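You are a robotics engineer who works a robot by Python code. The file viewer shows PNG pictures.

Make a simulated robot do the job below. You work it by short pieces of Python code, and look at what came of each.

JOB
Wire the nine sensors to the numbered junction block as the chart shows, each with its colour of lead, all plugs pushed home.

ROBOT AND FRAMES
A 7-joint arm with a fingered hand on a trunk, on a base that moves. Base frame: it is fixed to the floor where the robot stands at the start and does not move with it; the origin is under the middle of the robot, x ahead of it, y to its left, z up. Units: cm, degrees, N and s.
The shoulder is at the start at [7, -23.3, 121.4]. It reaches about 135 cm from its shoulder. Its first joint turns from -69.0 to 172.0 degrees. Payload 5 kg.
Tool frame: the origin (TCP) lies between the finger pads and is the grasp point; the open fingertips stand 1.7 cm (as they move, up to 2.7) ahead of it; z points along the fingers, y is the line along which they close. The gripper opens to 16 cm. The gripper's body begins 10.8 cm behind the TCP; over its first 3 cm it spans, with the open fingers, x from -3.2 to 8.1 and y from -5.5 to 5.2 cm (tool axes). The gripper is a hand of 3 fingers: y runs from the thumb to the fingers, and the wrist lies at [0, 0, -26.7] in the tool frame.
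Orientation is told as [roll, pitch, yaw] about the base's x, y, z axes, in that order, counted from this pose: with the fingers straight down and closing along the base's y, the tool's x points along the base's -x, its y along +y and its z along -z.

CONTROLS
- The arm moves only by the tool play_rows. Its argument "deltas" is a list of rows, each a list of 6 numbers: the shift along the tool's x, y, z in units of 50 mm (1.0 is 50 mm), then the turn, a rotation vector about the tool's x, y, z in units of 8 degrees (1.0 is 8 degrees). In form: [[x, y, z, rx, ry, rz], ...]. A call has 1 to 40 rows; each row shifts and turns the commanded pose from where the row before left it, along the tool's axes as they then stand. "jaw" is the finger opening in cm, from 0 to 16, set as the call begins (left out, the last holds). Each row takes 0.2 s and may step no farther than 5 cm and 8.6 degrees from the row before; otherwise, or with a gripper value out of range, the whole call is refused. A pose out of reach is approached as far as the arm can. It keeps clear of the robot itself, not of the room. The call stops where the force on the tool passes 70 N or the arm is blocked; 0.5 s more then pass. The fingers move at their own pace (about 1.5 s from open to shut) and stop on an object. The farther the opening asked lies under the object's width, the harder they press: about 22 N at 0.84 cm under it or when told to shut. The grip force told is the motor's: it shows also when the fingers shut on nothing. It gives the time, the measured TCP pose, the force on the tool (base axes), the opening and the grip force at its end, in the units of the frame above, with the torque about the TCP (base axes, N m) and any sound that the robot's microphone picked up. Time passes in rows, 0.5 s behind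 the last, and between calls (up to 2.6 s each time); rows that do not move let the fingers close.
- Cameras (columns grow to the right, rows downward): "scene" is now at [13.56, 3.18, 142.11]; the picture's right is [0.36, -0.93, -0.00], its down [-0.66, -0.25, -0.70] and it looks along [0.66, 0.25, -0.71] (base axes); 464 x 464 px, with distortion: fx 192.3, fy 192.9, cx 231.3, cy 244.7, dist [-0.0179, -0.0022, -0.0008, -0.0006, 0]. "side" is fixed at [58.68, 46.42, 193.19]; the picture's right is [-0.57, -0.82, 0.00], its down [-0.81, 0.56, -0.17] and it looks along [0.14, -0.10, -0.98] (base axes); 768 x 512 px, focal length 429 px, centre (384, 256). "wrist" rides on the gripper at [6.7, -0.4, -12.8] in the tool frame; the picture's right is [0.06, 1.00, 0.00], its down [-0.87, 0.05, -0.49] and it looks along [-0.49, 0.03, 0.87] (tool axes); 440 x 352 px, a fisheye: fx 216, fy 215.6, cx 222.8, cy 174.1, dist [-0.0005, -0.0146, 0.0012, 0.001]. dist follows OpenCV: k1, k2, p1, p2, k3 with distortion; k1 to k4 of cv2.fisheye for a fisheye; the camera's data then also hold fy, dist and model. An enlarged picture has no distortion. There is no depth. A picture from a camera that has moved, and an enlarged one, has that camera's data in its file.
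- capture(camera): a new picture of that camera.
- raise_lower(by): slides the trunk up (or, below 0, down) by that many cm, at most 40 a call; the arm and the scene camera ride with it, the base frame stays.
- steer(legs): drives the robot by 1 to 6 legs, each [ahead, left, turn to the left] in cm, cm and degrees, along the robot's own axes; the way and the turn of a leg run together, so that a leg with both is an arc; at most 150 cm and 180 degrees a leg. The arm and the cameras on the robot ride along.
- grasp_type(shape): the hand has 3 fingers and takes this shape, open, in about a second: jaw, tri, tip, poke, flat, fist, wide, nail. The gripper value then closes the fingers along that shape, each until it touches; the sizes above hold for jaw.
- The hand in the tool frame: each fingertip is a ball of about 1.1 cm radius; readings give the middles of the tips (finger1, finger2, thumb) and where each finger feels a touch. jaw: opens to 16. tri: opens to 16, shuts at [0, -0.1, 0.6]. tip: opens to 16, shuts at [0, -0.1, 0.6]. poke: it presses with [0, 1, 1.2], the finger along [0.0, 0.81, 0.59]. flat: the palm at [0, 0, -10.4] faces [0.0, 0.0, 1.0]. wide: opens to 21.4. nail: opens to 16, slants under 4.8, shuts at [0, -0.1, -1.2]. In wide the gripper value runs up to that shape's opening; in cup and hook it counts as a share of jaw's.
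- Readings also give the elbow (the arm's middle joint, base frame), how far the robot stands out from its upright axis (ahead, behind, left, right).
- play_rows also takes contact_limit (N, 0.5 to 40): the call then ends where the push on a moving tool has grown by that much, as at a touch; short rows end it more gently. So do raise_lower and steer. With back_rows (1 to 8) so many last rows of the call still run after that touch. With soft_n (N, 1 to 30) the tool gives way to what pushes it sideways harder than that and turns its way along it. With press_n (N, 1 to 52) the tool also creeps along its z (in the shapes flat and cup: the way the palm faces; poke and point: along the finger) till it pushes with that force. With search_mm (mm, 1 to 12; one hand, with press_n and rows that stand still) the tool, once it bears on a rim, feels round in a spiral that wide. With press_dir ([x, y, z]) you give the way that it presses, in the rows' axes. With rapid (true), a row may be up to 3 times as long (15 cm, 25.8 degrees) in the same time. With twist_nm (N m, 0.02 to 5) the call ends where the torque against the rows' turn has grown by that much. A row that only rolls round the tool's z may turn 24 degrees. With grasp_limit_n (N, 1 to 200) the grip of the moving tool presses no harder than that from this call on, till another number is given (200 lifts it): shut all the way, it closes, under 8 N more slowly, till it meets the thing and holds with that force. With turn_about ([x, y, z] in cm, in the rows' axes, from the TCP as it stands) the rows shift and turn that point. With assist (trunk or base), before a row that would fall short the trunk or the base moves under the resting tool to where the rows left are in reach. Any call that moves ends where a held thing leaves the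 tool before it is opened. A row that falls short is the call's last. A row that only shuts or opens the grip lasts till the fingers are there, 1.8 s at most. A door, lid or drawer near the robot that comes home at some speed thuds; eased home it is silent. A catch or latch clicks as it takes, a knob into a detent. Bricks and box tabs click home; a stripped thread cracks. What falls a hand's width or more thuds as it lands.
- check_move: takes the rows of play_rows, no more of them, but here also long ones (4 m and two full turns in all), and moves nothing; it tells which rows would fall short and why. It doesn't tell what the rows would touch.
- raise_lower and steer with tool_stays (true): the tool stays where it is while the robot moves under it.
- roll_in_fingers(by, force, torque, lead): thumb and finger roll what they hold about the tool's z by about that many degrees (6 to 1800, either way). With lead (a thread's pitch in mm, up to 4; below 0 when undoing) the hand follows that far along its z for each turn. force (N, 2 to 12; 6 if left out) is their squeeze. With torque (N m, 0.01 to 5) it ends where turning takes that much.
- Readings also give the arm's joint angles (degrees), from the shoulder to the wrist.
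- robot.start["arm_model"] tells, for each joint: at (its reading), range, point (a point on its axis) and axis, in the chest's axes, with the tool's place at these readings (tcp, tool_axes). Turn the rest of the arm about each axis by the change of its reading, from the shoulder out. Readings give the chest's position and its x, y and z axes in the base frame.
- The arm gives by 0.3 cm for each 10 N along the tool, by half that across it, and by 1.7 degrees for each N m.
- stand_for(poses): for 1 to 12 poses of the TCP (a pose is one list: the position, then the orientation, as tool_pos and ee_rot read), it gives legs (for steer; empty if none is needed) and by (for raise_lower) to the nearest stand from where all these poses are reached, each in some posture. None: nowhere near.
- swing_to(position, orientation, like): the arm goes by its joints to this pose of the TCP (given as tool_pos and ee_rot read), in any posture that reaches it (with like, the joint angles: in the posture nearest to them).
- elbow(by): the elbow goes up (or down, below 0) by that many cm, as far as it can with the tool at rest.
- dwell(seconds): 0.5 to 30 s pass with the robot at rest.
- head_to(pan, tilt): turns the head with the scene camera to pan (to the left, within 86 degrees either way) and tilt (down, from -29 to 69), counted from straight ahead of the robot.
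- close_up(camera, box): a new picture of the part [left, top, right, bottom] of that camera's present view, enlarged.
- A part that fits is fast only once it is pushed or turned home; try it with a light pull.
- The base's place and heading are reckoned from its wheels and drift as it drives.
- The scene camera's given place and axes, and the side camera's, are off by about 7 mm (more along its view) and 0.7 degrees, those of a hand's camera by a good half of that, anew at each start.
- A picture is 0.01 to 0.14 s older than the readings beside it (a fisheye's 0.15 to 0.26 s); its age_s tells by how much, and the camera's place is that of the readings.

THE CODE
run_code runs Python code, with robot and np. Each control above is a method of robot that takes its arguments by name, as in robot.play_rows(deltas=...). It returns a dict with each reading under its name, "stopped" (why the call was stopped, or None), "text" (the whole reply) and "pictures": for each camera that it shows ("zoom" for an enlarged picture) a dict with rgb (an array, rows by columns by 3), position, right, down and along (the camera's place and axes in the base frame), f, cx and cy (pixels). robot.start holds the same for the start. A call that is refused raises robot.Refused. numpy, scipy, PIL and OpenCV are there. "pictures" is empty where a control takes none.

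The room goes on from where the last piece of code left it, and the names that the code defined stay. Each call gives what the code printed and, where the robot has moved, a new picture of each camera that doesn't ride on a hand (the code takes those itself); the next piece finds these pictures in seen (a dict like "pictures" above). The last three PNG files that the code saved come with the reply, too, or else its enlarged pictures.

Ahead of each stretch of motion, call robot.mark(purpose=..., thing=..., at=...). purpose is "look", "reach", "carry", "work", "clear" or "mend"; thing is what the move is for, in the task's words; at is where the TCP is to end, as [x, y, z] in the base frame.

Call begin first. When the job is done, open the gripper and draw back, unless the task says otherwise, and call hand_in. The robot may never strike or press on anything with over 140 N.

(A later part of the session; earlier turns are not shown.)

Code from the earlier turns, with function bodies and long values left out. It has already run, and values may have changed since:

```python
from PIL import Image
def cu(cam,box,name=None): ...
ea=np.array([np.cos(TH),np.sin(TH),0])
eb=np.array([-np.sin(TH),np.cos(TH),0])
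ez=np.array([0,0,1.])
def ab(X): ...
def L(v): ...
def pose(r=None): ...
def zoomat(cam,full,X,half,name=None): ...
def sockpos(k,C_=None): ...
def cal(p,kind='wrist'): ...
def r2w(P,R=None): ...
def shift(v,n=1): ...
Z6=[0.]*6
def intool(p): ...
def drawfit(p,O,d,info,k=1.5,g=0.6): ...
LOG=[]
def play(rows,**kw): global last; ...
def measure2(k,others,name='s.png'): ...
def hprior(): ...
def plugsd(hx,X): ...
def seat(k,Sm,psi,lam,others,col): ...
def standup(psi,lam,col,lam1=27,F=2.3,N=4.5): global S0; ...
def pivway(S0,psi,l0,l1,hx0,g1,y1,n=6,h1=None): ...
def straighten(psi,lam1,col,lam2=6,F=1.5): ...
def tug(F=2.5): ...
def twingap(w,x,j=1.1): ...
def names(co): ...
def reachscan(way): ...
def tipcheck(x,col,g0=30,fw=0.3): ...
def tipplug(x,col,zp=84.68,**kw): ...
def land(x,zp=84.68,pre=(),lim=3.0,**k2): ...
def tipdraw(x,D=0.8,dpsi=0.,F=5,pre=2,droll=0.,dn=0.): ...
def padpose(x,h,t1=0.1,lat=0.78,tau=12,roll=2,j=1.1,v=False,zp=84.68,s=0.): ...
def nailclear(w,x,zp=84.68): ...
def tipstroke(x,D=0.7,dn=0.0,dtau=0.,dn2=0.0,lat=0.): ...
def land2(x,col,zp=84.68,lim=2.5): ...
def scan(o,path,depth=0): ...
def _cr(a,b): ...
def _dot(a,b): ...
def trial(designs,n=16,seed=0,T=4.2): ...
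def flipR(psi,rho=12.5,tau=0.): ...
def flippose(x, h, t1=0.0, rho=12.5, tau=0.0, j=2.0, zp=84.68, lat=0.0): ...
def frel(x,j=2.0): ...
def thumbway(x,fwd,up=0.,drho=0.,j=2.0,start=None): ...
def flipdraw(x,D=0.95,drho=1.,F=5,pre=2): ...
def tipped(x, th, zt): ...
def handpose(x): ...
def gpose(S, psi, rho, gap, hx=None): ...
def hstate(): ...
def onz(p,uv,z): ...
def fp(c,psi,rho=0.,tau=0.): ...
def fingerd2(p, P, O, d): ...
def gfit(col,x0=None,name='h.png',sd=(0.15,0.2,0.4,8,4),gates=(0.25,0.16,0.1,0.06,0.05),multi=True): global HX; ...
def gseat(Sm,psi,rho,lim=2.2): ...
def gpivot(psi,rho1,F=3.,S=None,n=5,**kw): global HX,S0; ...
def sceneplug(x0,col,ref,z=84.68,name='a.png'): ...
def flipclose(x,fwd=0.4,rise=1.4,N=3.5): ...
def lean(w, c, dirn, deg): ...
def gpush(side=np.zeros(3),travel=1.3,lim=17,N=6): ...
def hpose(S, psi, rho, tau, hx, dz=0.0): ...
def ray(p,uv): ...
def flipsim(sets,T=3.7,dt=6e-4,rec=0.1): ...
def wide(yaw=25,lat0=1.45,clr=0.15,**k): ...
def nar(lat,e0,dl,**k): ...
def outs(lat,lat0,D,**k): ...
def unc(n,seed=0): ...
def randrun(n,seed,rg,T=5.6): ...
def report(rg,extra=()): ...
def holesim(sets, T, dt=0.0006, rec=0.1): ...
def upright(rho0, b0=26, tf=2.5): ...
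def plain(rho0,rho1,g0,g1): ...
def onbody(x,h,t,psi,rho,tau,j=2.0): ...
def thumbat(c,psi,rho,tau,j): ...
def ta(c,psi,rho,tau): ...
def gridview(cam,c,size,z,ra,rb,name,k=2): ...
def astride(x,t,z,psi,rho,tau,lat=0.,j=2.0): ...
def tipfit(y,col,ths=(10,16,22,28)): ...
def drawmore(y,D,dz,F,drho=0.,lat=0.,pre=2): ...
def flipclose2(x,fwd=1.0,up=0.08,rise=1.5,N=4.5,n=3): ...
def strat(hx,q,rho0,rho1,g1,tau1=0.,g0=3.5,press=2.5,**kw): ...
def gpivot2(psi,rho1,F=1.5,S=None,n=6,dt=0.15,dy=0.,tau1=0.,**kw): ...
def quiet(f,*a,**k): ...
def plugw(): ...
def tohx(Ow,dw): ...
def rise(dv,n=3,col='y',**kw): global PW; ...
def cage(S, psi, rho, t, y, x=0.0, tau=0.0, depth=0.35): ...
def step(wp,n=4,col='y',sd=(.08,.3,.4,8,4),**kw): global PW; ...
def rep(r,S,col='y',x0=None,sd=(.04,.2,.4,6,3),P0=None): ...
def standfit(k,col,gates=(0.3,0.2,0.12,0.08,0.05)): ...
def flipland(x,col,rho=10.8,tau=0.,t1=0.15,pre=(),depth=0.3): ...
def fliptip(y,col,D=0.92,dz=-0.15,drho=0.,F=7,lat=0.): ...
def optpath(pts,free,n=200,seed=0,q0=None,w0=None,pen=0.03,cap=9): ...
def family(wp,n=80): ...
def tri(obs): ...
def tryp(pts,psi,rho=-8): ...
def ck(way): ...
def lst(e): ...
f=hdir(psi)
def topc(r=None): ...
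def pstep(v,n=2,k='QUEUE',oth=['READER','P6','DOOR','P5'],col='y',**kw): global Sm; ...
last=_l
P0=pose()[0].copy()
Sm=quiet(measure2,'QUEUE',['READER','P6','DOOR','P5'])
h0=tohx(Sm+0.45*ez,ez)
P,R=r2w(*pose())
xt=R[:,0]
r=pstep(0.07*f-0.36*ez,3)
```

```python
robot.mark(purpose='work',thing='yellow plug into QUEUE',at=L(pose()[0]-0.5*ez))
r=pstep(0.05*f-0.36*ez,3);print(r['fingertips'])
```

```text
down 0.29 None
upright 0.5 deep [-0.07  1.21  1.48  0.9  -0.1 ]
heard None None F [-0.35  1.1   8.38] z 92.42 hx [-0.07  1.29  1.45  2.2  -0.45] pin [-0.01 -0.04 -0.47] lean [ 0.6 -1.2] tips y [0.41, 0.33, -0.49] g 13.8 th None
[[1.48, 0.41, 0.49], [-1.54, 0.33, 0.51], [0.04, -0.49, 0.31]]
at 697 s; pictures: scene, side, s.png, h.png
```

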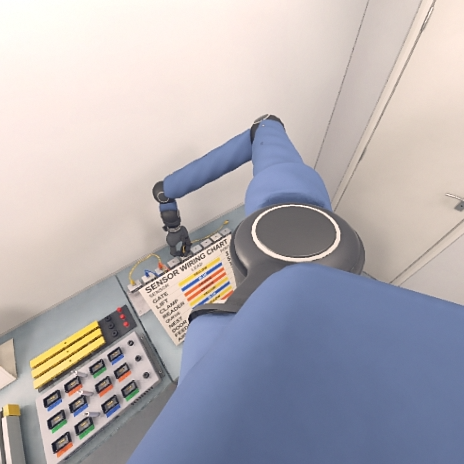

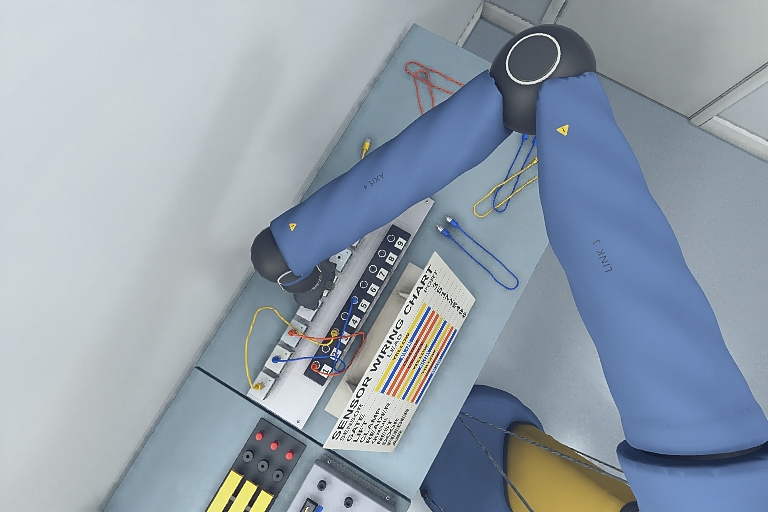

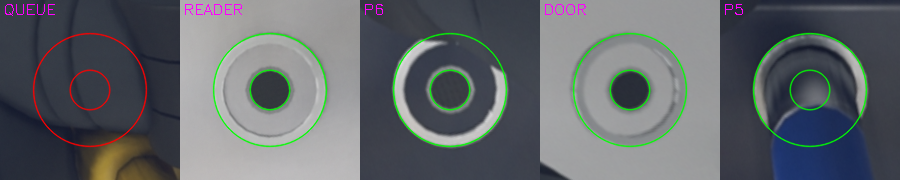

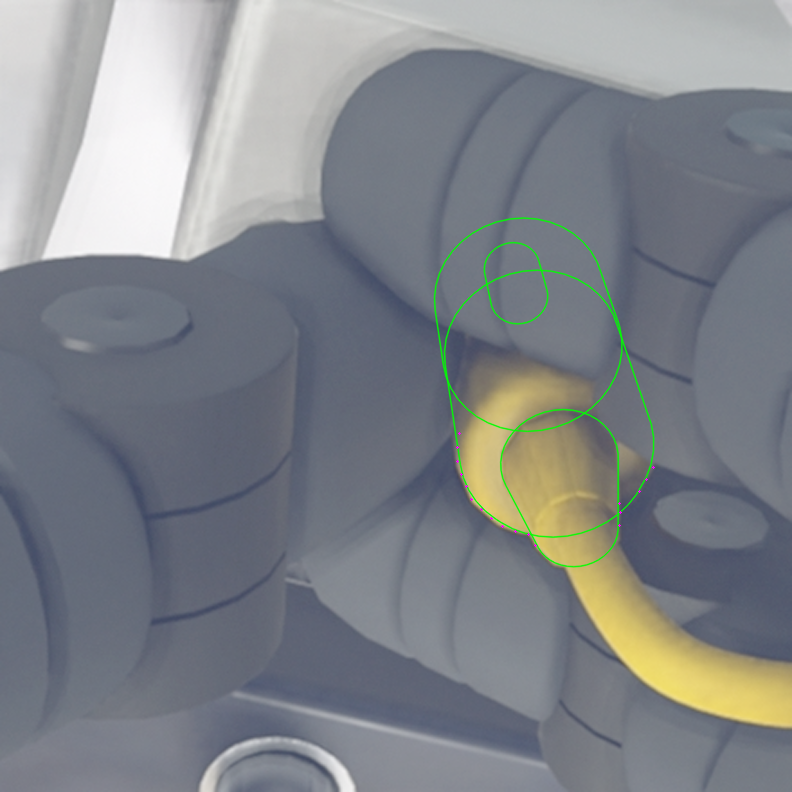

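```python
_l=last
for j in range(len(LOG)-3,len(LOG)):
    last=LOG[j];P,R=r2w(*pose());Rr=pose()[1];F=Rr.T@np.array(last.get('mean force',last['ft_force']));T=Rr.T@np.array(last['torque'])*100
    print(j,'z %.2f'%P[2],'Ft',F.round(1),'Tq',T.round(0),'line at z=0: x %.2f y %.2f'%(-T[1]/F[2],T[0]/F[2]))
last=_l
pc0=robot.capture(camera='scene')['pictures']['scene'];pc=cal(zoomat('scene',pc0,sockpos('QUEUE')+2*ez,14),'scene')
Image.fromarray(np.clip(255*(pc['rgb']/255.)**0.75,0,255).astype(np.uint8)).resize((928,928),Image.LANCZOS).save('a.png')
```

```text
225 z 92.67 Ft [ 0.3 -1.6 -1.2] Tq [ 3. -2. -3.] line at z=0: x -1.42 y -2.17
226 z 92.71 Ft [ 0.1 -1.1 -6.5] Tq [-5.  1. -1.] line at z=0: x 0.21 y 0.74
227 z 92.42 Ft [-0.1 -1.  -8.4] Tq [-3. -3.  4.] line at z=0: x -0.39 y 0.30
at 697 s; pictures: a.png
```

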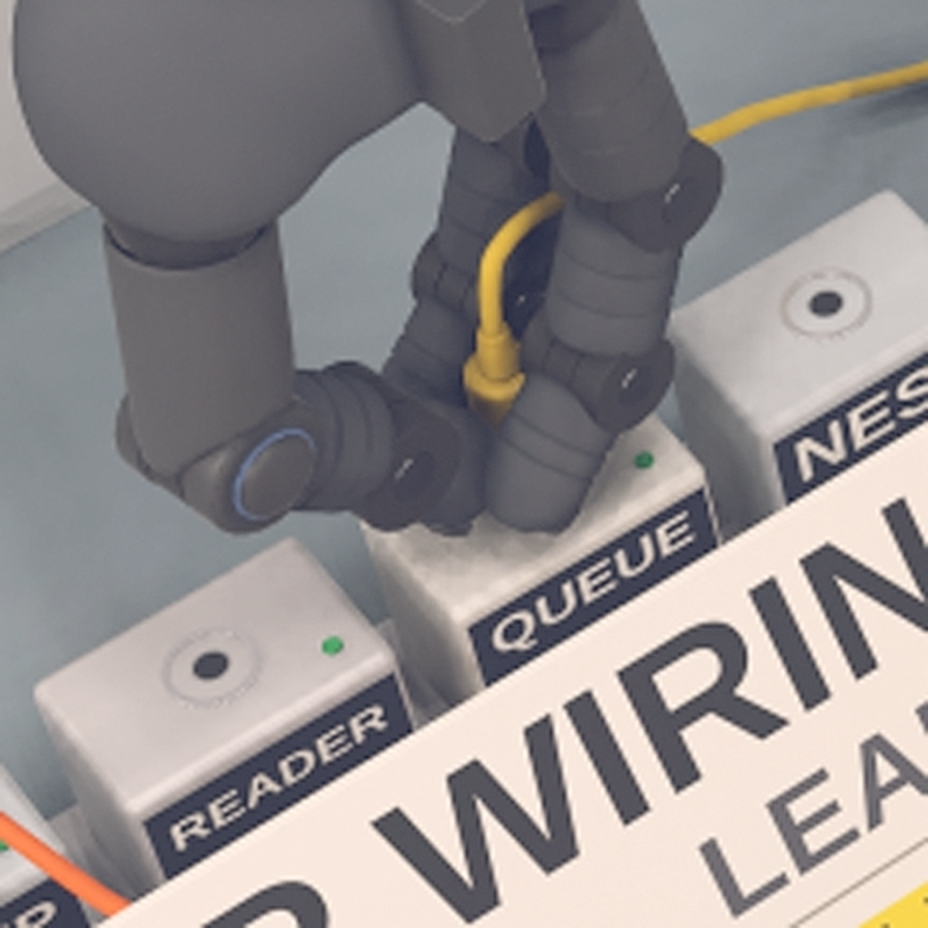

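```python
r=pstep(0.03*f-0.3*ez,3);print(r['fingertips'],r['torque'])
```

```text
down 0.12 [[0.72, 0.92, -0.09], [-0.9, 0.7, 0.41], None]
upright 0.5 deep [-0.06  1.23  1.33  0.9  -0.1 ]
heard None None F [-3.1   0.65 11.52] z 92.30 hx [-0.06  1.28  1.36  1.95 -0.11] pin [ 0.   -0.01 -0.52] lean [ 0.2 -1. ] tips y [0.25, 0.31, -0.49] g 15.0 th None
[[1.51, 0.25, 0.37], [-1.54, 0.31, 0.43], [0.04, -0.49, 0.31]] [-0.14, -0.04, -0.02]
at 698 s; pictures: scene, side, s.png, h.png
```

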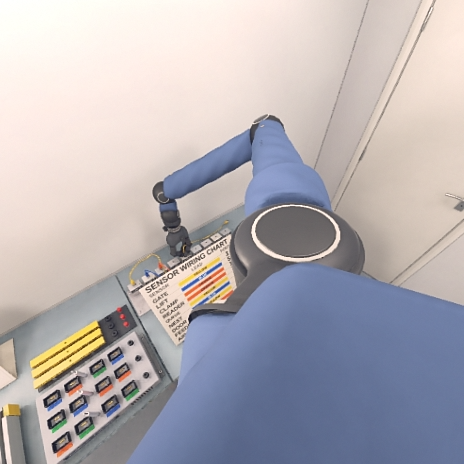

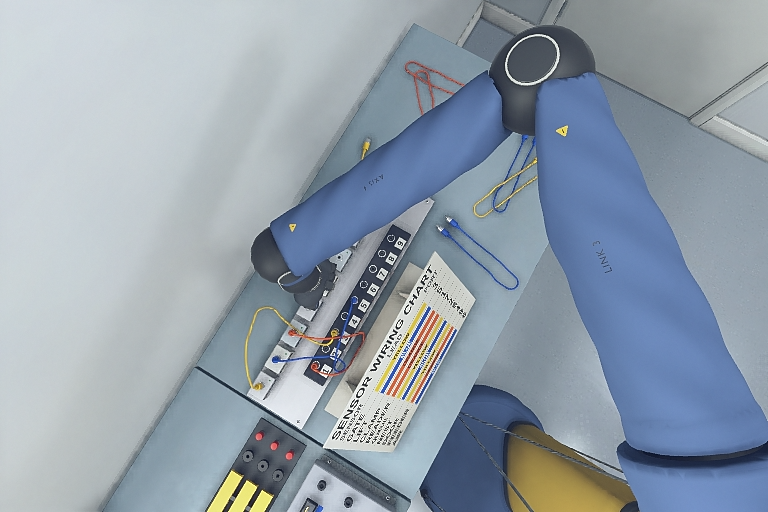

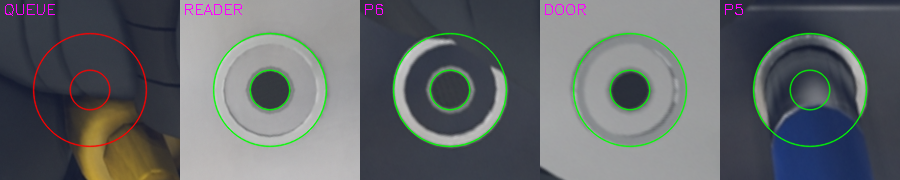

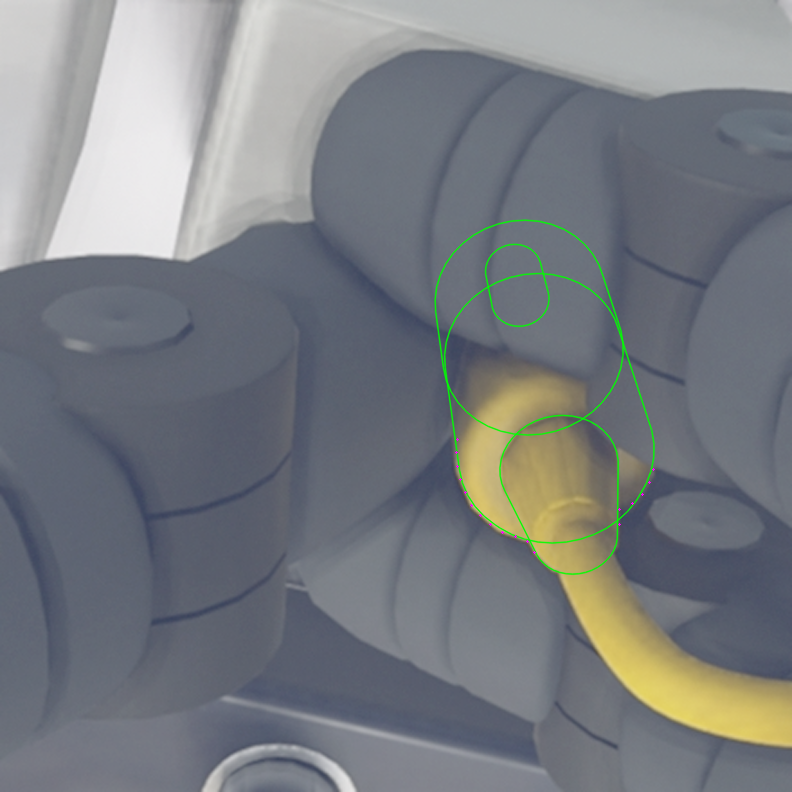

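```python
r=pstep(-0.1*ea+0.02*eb-0.14*ez,2);print(r['fingertips'],r['torque'])
```

```text
down 0.27 [[0.62, 0.88, -0.06], None, None]
upright 0.5 deep [ 0.01  1.32  1.08  0.9  -0.1 ]
heard None None F [-1.93  1.58  9.12] z 92.03 hx [0.   1.29 1.19 0.94 1.36] pin [ 0.03  0.03 -0.61] lean [-1.4 -0.4] tips y [0.25, 0.31, -0.49] g 14.3 th None
[[1.51, 0.25, 0.37], [-1.54, 0.31, 0.43], [0.04, -0.49, 0.31]] [-0.1, -0.02, -0.02]
at 699 s; pictures: scene, side, s.png, h.png
```

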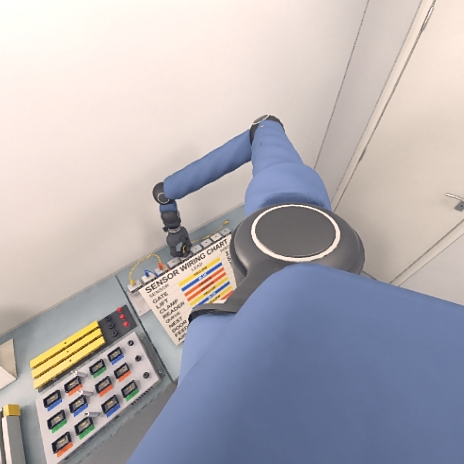

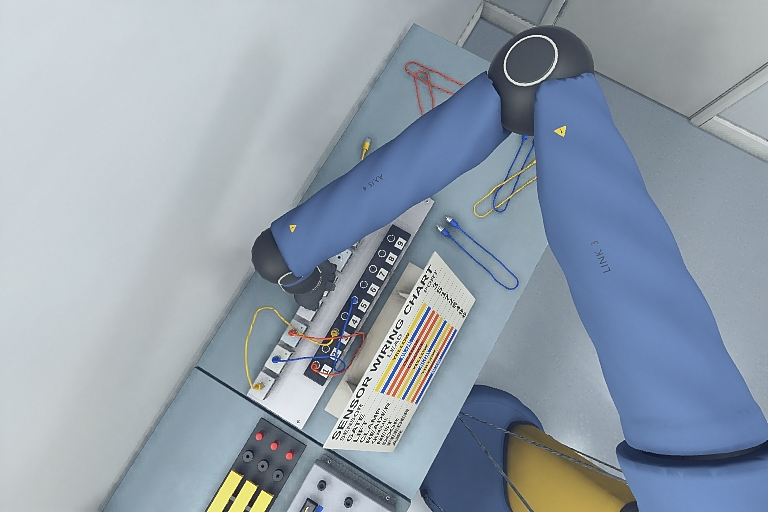

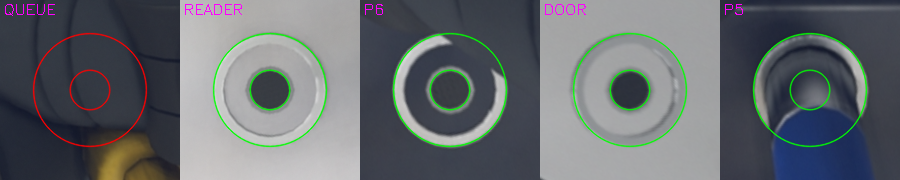

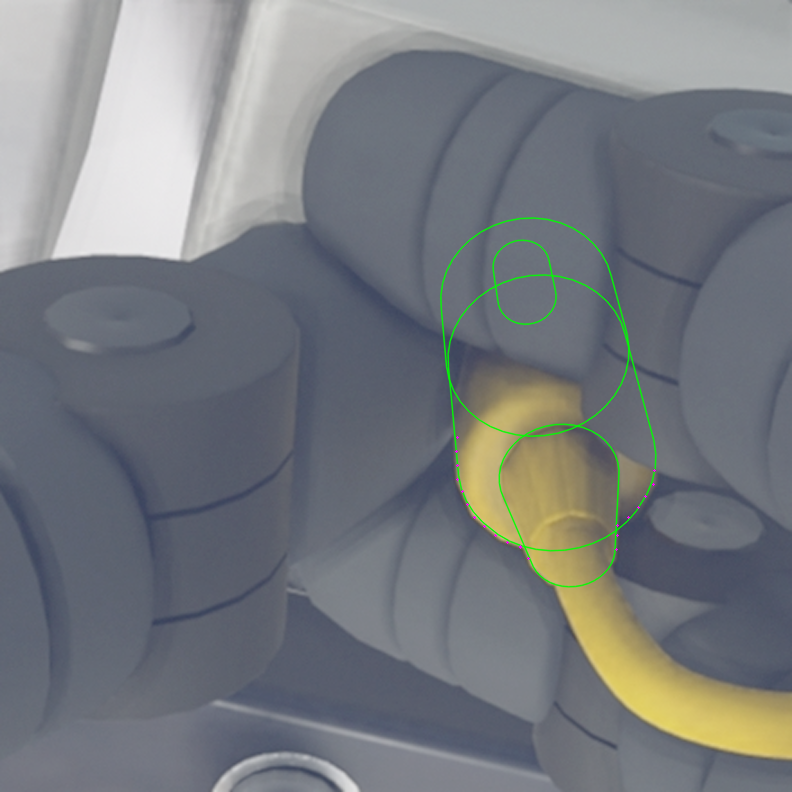

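```python
r=pstep(-0.04*ea+0.05*eb-0.33*ez,3,contact_limit=8);print(r['fingertips'],r['torque'])
```

```text
down 0.29 [[0.64, 0.74, -0.04], None, None]
upright 0.5 deep [ 0.08  1.36  0.8   0.9  -0.2 ]
heard snap None F [0.11 1.12 9.28] z 91.74 hx [ 0.07  1.31  1.03 -0.22  1.63] pin [ 0.04  0.03 -0.74] lean [-2.   0.7] tips y [0.25, 0.3, -0.49] g 13.8 th None
[[1.51, 0.25, 0.37], [-1.5, 0.3, 0.54], [0.04, -0.49, 0.31]] [-0.08, -0.05, 0.02]
at 700 s; pictures: scene, side, s.png, h.png
```

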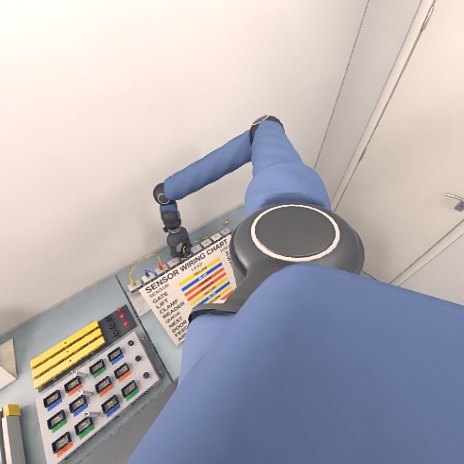

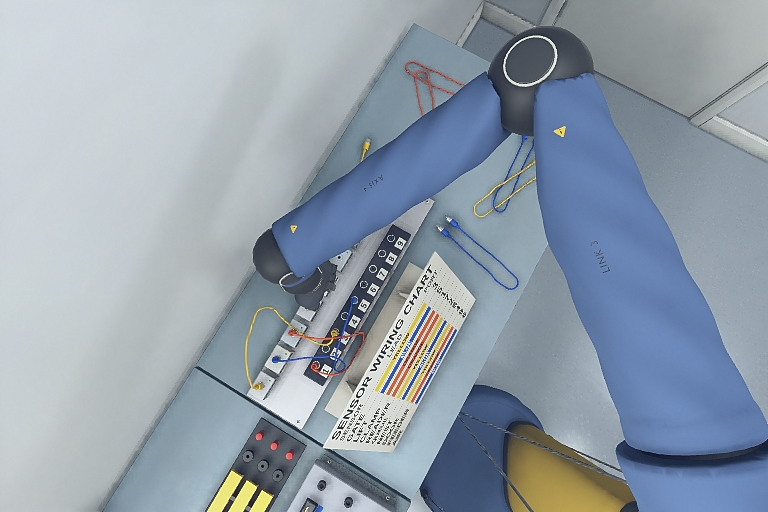

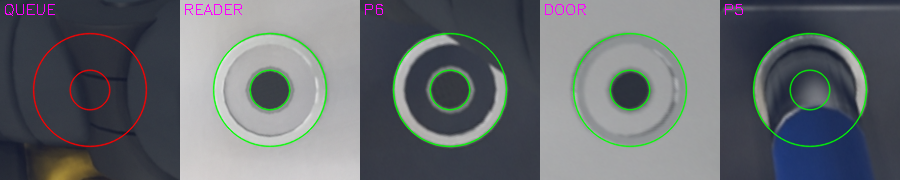

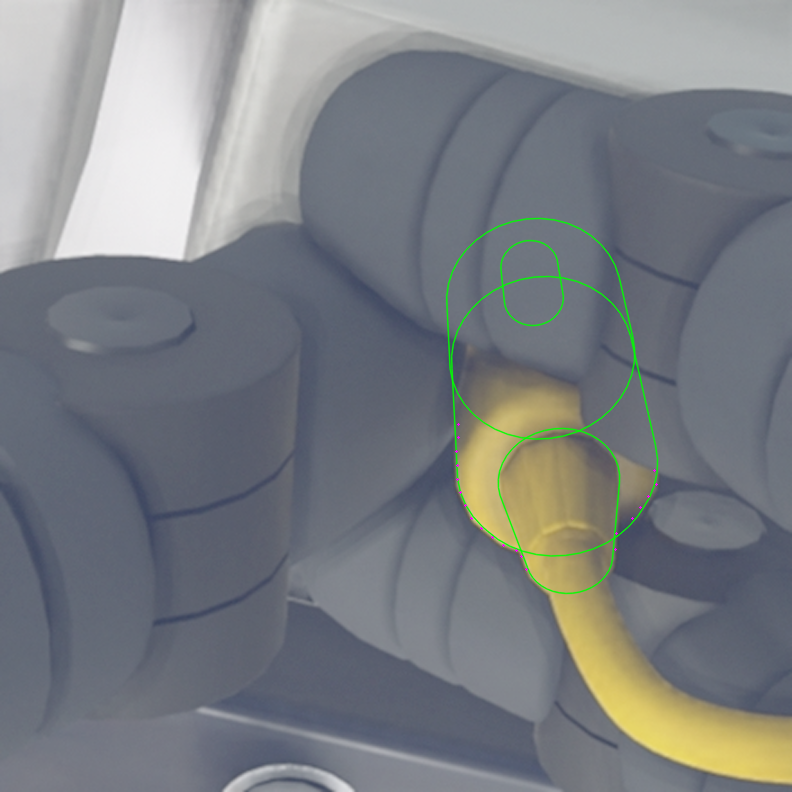

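```python
F=tug(2.5);print(last.get('touch'),last['fingertips'])
rep(last,Sm,'y',sd=(.1,.2,.4,4,3))
```

```text
pull: force [2.02 0.87 0.41] up 0.15 heard None
[[0.68, 0.97, -0.06], None, None] [[1.51, 0.25, 0.37], [-1.46, 0.47, 0.48], [0.04, -0.49, 0.31]]
heard None None F [2.02 0.87 0.41] z 91.89 hx [0.05 1.36 1.21 0.76 2.78] pin [ 0.07  0.12 -0.76] lean [-2.8 -0.6] tips y [0.25, 0.47, -0.49] g 13.9 th None
at 701 s; pictures: scene, side, h.png
```

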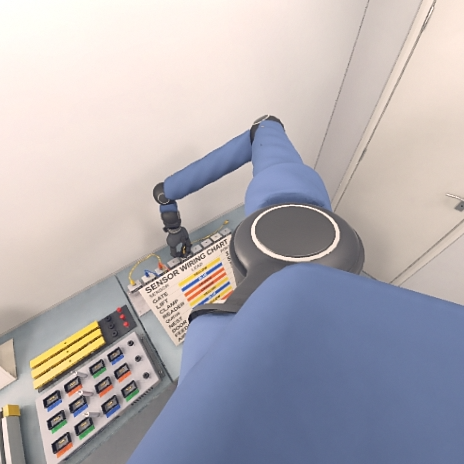

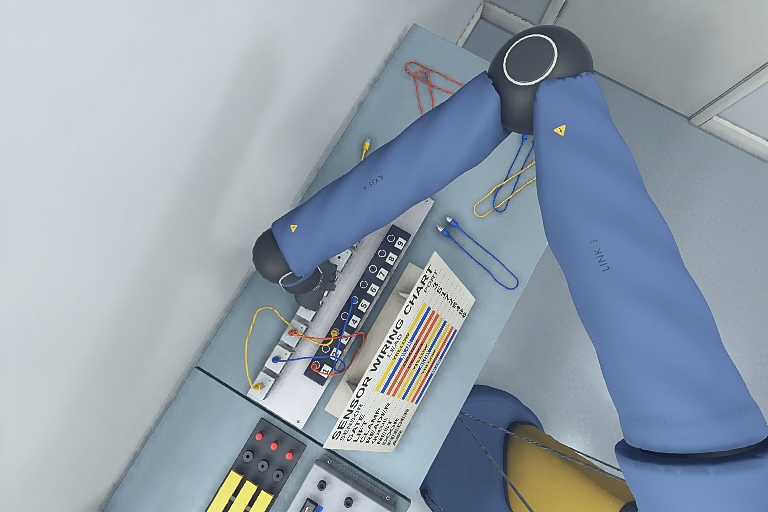

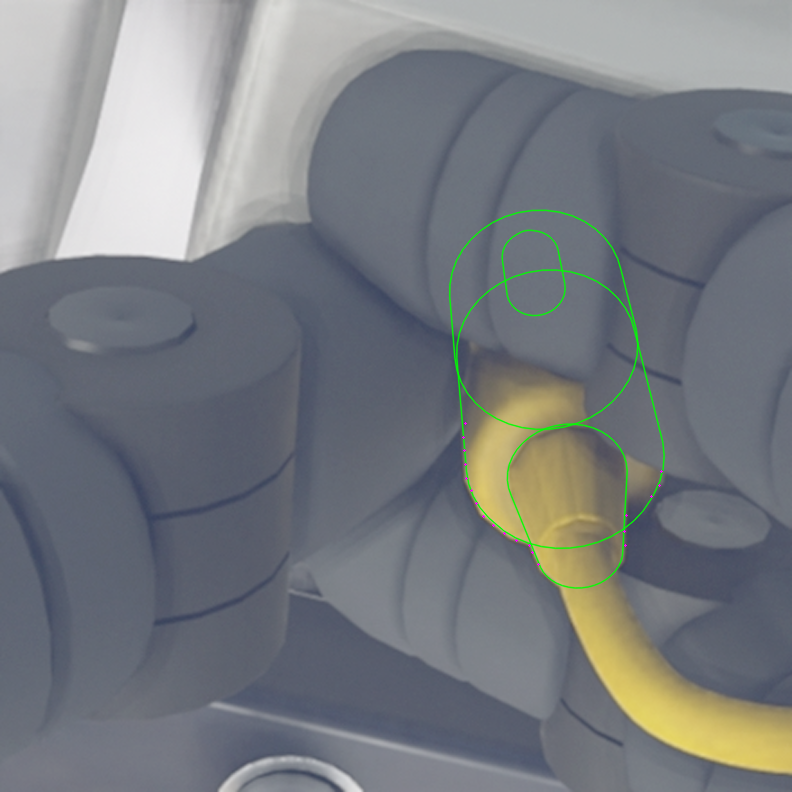

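```python
r=play(shift(0.08*ea+0.03*eb+0.03*ez,2)+shift(0.35*ez,2)+[Z6]*2,jaw=0.55);print(r['stopped'],r.get('touch'),r['fingertips'],ab(np.array(r['mean force'])),r.get('heard'))
Sm=quiet(measure2,'QUEUE',['READER','P6','DOOR','P5']);h0=tohx(Sm,ez);print(h0);rep(r,Sm,'y',x0=h0,sd=(.15,.25,.4,5,4))
```

```text
None [[0.66, 1.81, 0.72], [-0.73, 1.83, 0.71], None] [[1.53, 1.27, 0.66], [-1.49, 1.18, 0.63], [-0.02, -1.35, 0.51]] [-1.84 11.67 -0.03] None
[ 0.03  1.79  1.66  0.5  -0.3 ]
heard None None F [-1.84 11.67 -0.03] z 92.26 hx [-0.02  1.8   1.42 -5.1   0.87] pin [ 0.03 -0.2  -0.65] lean [-2.4  5.2] tips y [1.27, 1.18, -1.35] g 0.1 th None
at 704 s; pictures: scene, side, s.png, h.png
```

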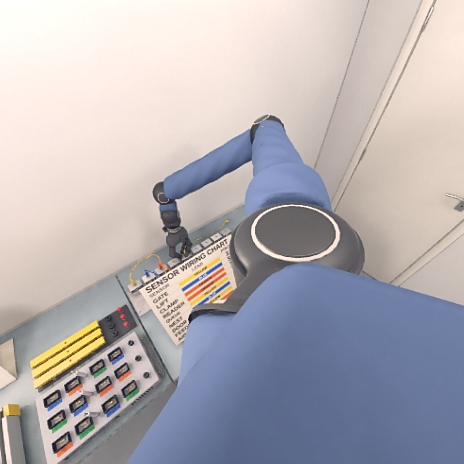

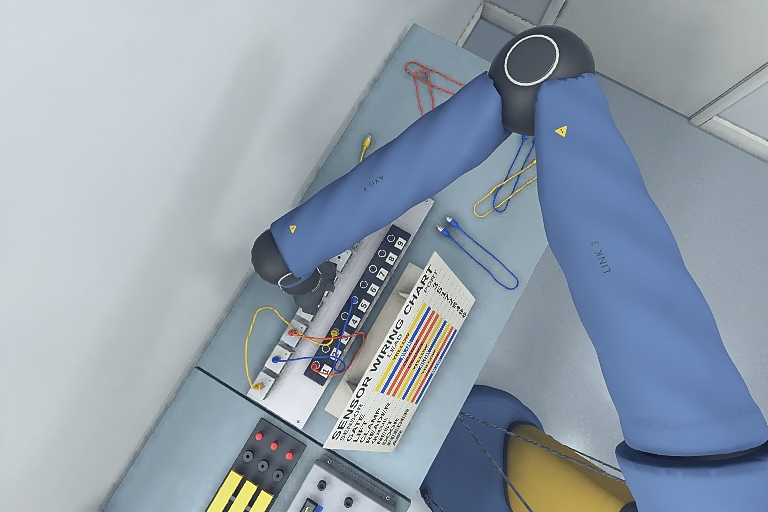

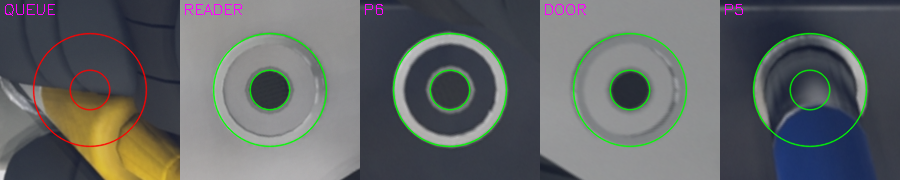

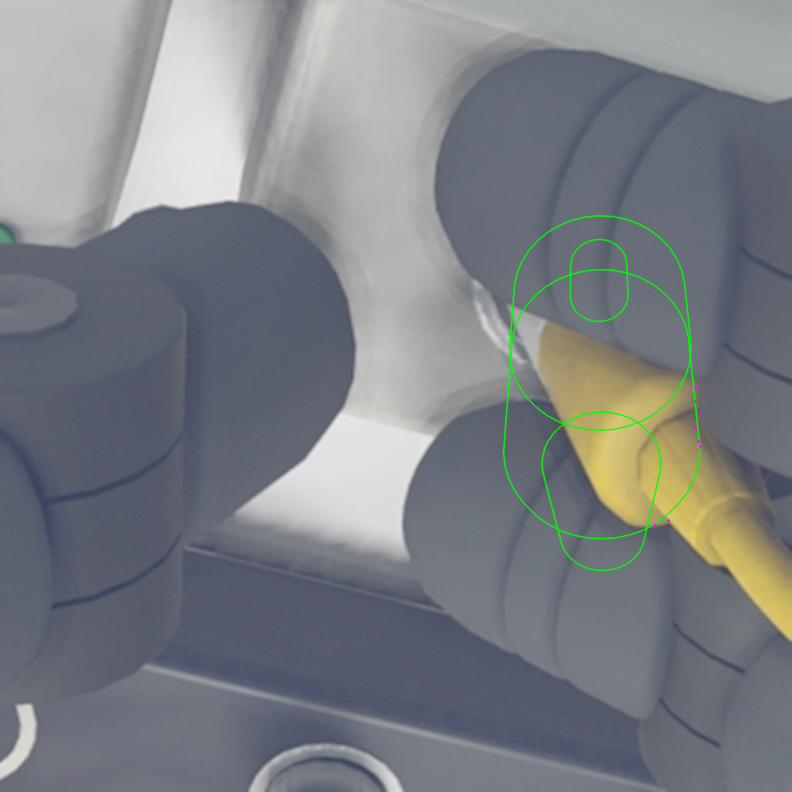

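```python
robot.mark(purpose='mend',thing='yellow plug in QUEUE',at=L(pose()[0]))
r=play(shift(1.1*f,3)+[Z6]*2);print(r['stopped'],r.get('touch'),r['fingertips'],ab(np.array(r['mean force'])),r.get('heard'))
Sm=quiet(measure2,'QUEUE',['READER','P6','DOOR','P5']);h0=tohx(Sm,ez);print(h0)
p=intool(cu('wrist',[205,130,295,220]));Image.fromarray(drawfit(p,*handpose(h0),dict(P=np.zeros((0,2)),eq=np.ones(0,bool)),k=1.8,g=0.55)).save('h.png')
pc0=robot.capture(camera='scene')['pictures']['scene'];pc=cal(zoomat('scene',pc0,sockpos('QUEUE')+2*ez,14),'scene')
Image.fromarray(np.clip(255*(pc['rgb']/255.)**0.75,0,255).astype(np.uint8)).resize((928,928),Image.LANCZOS).save('a.png')
```

```text
None [[0.7, 2.24, 0.68], [-0.72, 2.17, 0.82], None] [[1.46, 1.72, 0.77], [-1.52, 1.76, 0.8], [-0.03, -1.52, 0.43]] [-0.71  3.53  2.88] None
[ 0.05  2.33  1.82  0.7  -0.2 ]
at 705 s; pictures: scene, side, s.png, h.png, a.png
```

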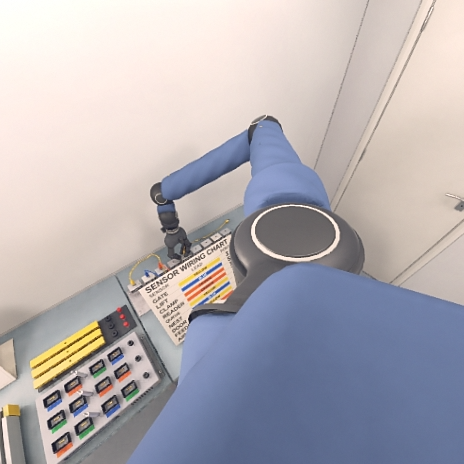

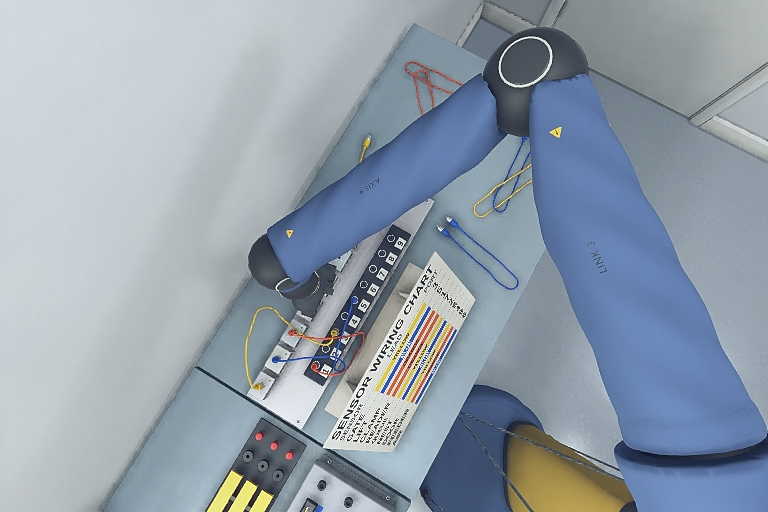

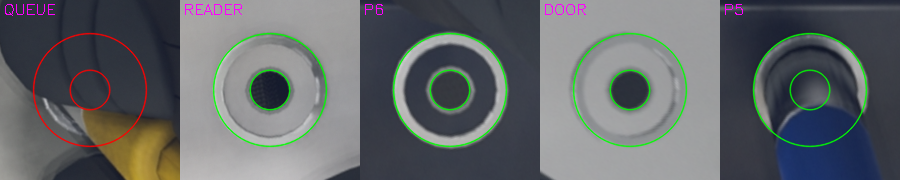

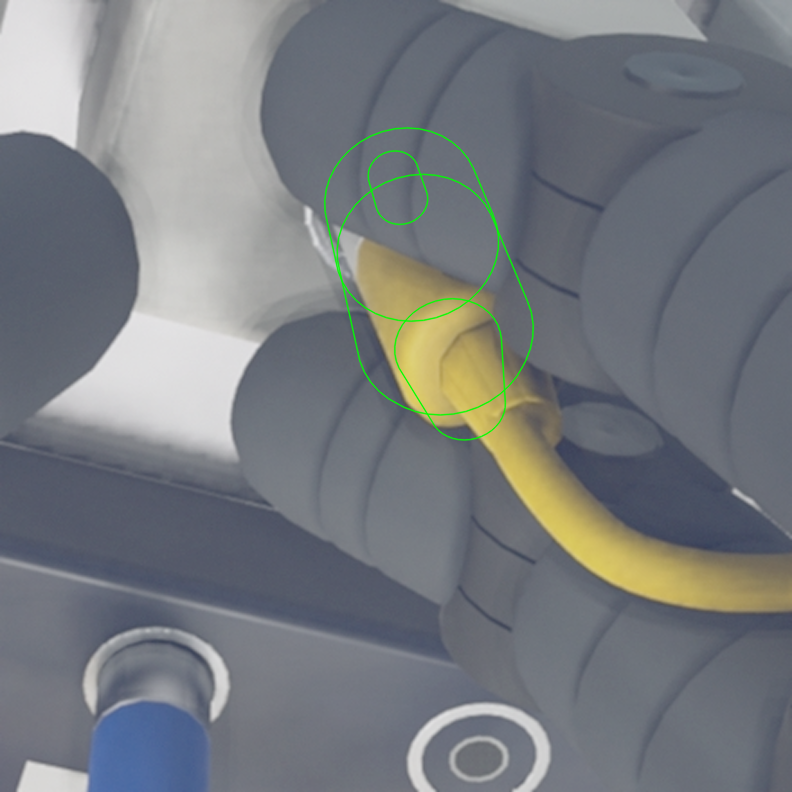

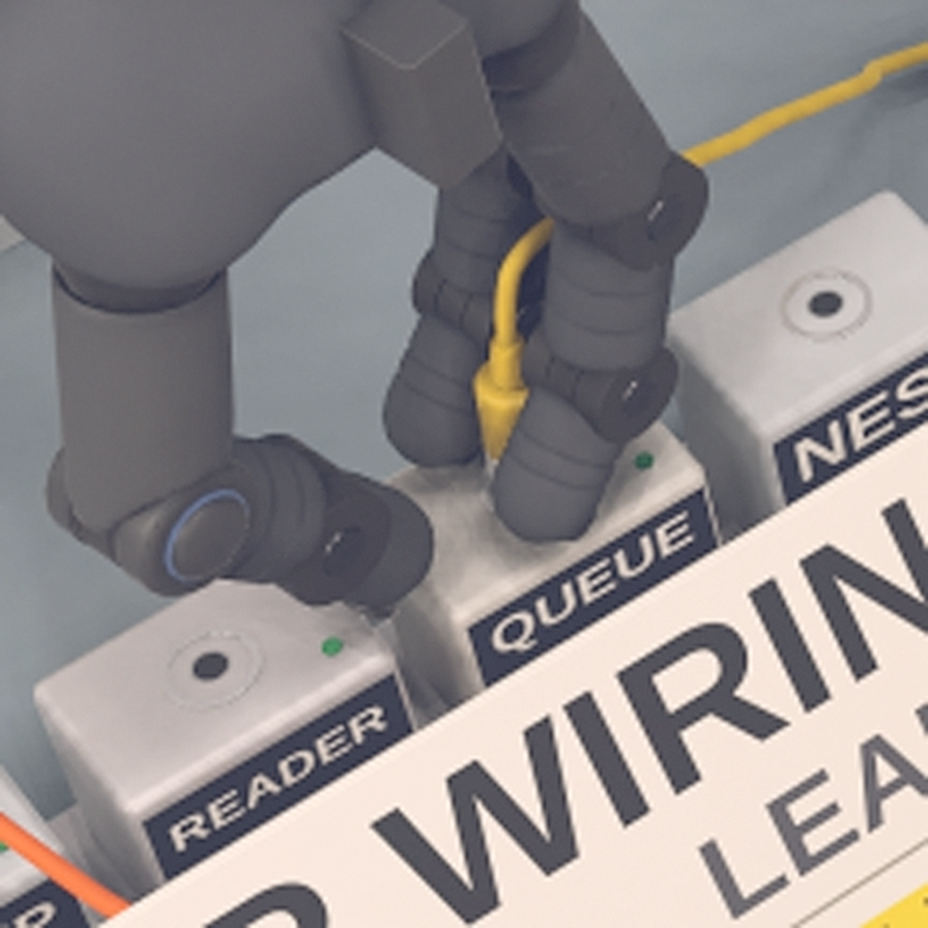

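```python
r=play(shift(0.35*f+0.15*ez,1)+shift(0.2*f+0.55*ez,2)+[Z6]*2);print(r['stopped'],r.get('touch'),r['fingertips'],ab(np.array(r['mean force'])),r.get('heard'))
Sm=quiet(measure2,'QUEUE',['READER','P6','DOOR','P5']);h0=tohx(Sm,ez);print(h0)
p=intool(cu('wrist',[205,130,295,220]));Image.fromarray(drawfit(p,*handpose(h0),dict(P=np.zeros((0,2)),eq=np.ones(0,bool)),k=1.8,g=0.55)).save('h.png')
pc0=robot.capture(camera='scene')['pictures']['scene'];pc=cal(zoomat('scene',pc0,sockpos('QUEUE')+2*ez,14),'scene')
Image.fromarray(np.clip(255*(pc['rgb']/255.)**0.75,0,255).astype(np.uint8)).resize((928,928),Image.LANCZOS).save('a.png')
```

```text
None [[0.73, 2.33, -0.19], [-0.85, 2.46, -0.24], None] [[1.49, 1.25, 0.73], [-1.53, 1.43, 0.74], [-0.03, -1.52, 0.43]] [ 0.53 -1.54 -3.82] None
[-0.05  2.93  2.18  0.7  -0.1 ]
at 707 s; pictures: scene, side, s.png, h.png, a.png
```

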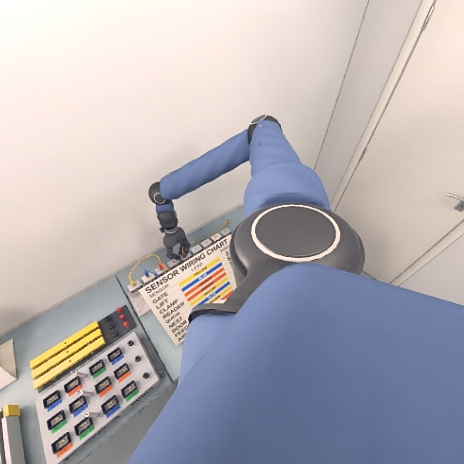

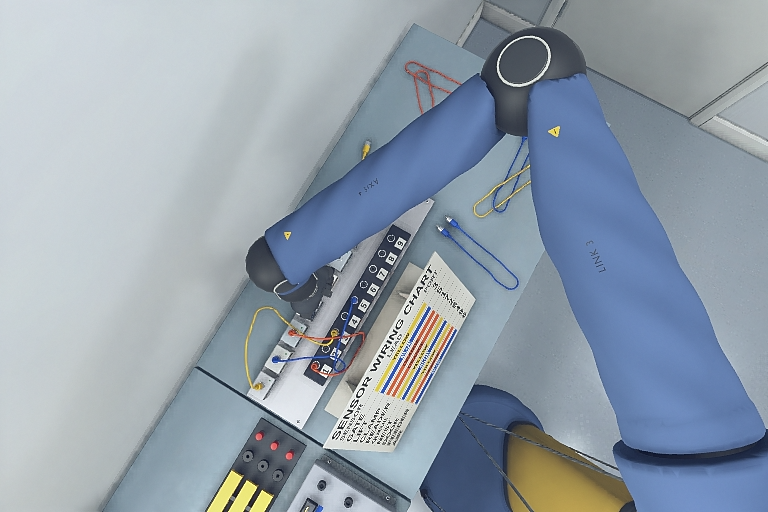

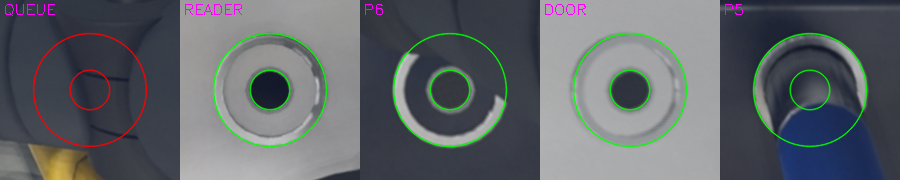

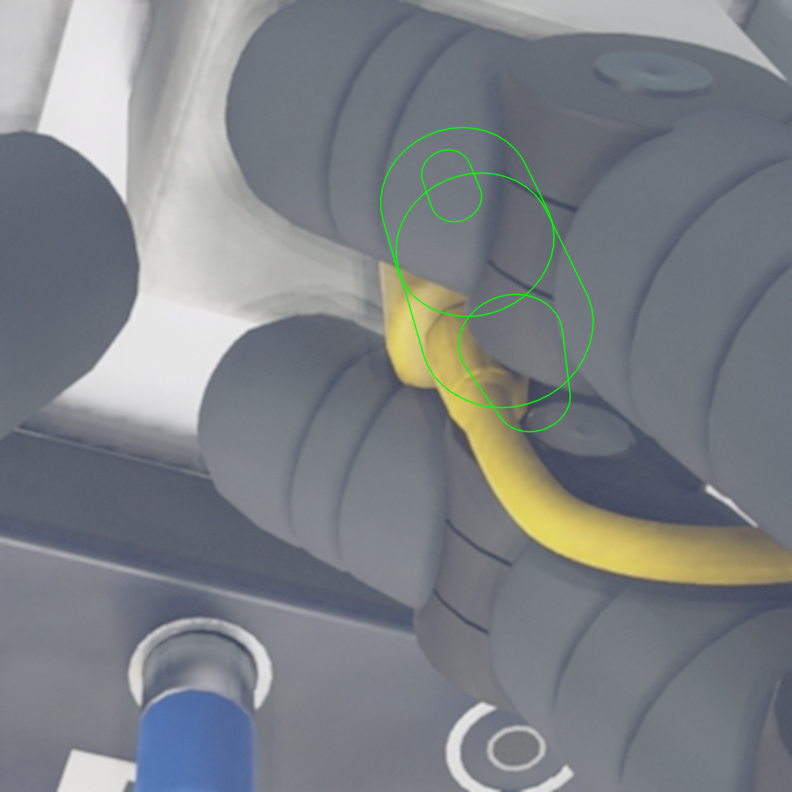

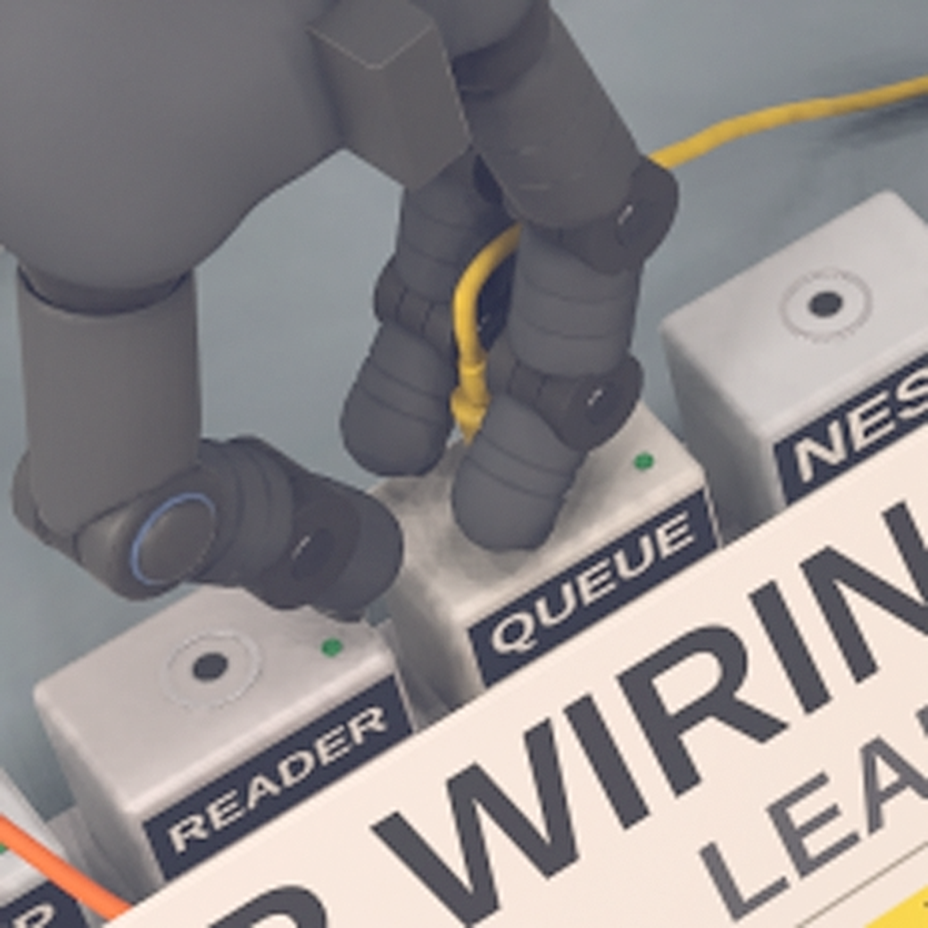

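```python
robot.mark(purpose='clear',thing='yellow plug in QUEUE',at=L(pose()[0]+2.5*ez))
r=play(shift(-0.3*f+0.2*ez,2)+shift(-0.15*f+0.6*ez,3)+shift(1.4*ez,2),contact_limit=3.5);print(r['stopped'],r.get('touch'),r['fingertips'],ab(np.array(r['ft_force'])),r.get('heard'))
Sm=quiet(measure2,'QUEUE',['READER','P6','DOOR','P5']);h0=tohx(Sm,ez);print(h0)
pc0=robot.capture(camera='scene')['pictures']['scene'];pc=cal(zoomat('scene',pc0,sockpos('QUEUE')+2*ez,14),'scene')
Image.fromarray(np.clip(255*(pc['rgb']/255.)**0.75,0,255).astype(np.uint8)).resize((928,928),Image.LANCZOS).save('a.png')
Image.fromarray(robot.capture(camera='wrist')['pictures']['wrist']['rgb']).resize((880,704),Image.LANCZOS).save('c.png')
```

```text
None None [[1.45, 1.33, 0.6], [-1.51, 1.37, 0.56], [-0.03, -1.52, 0.43]] [-1.27  0.82  0.9 ] None
[ 0.05  2.47  4.38  0.8  -0.3 ]
at 709 s; pictures: scene, side, s.png, a.png, c.png
```

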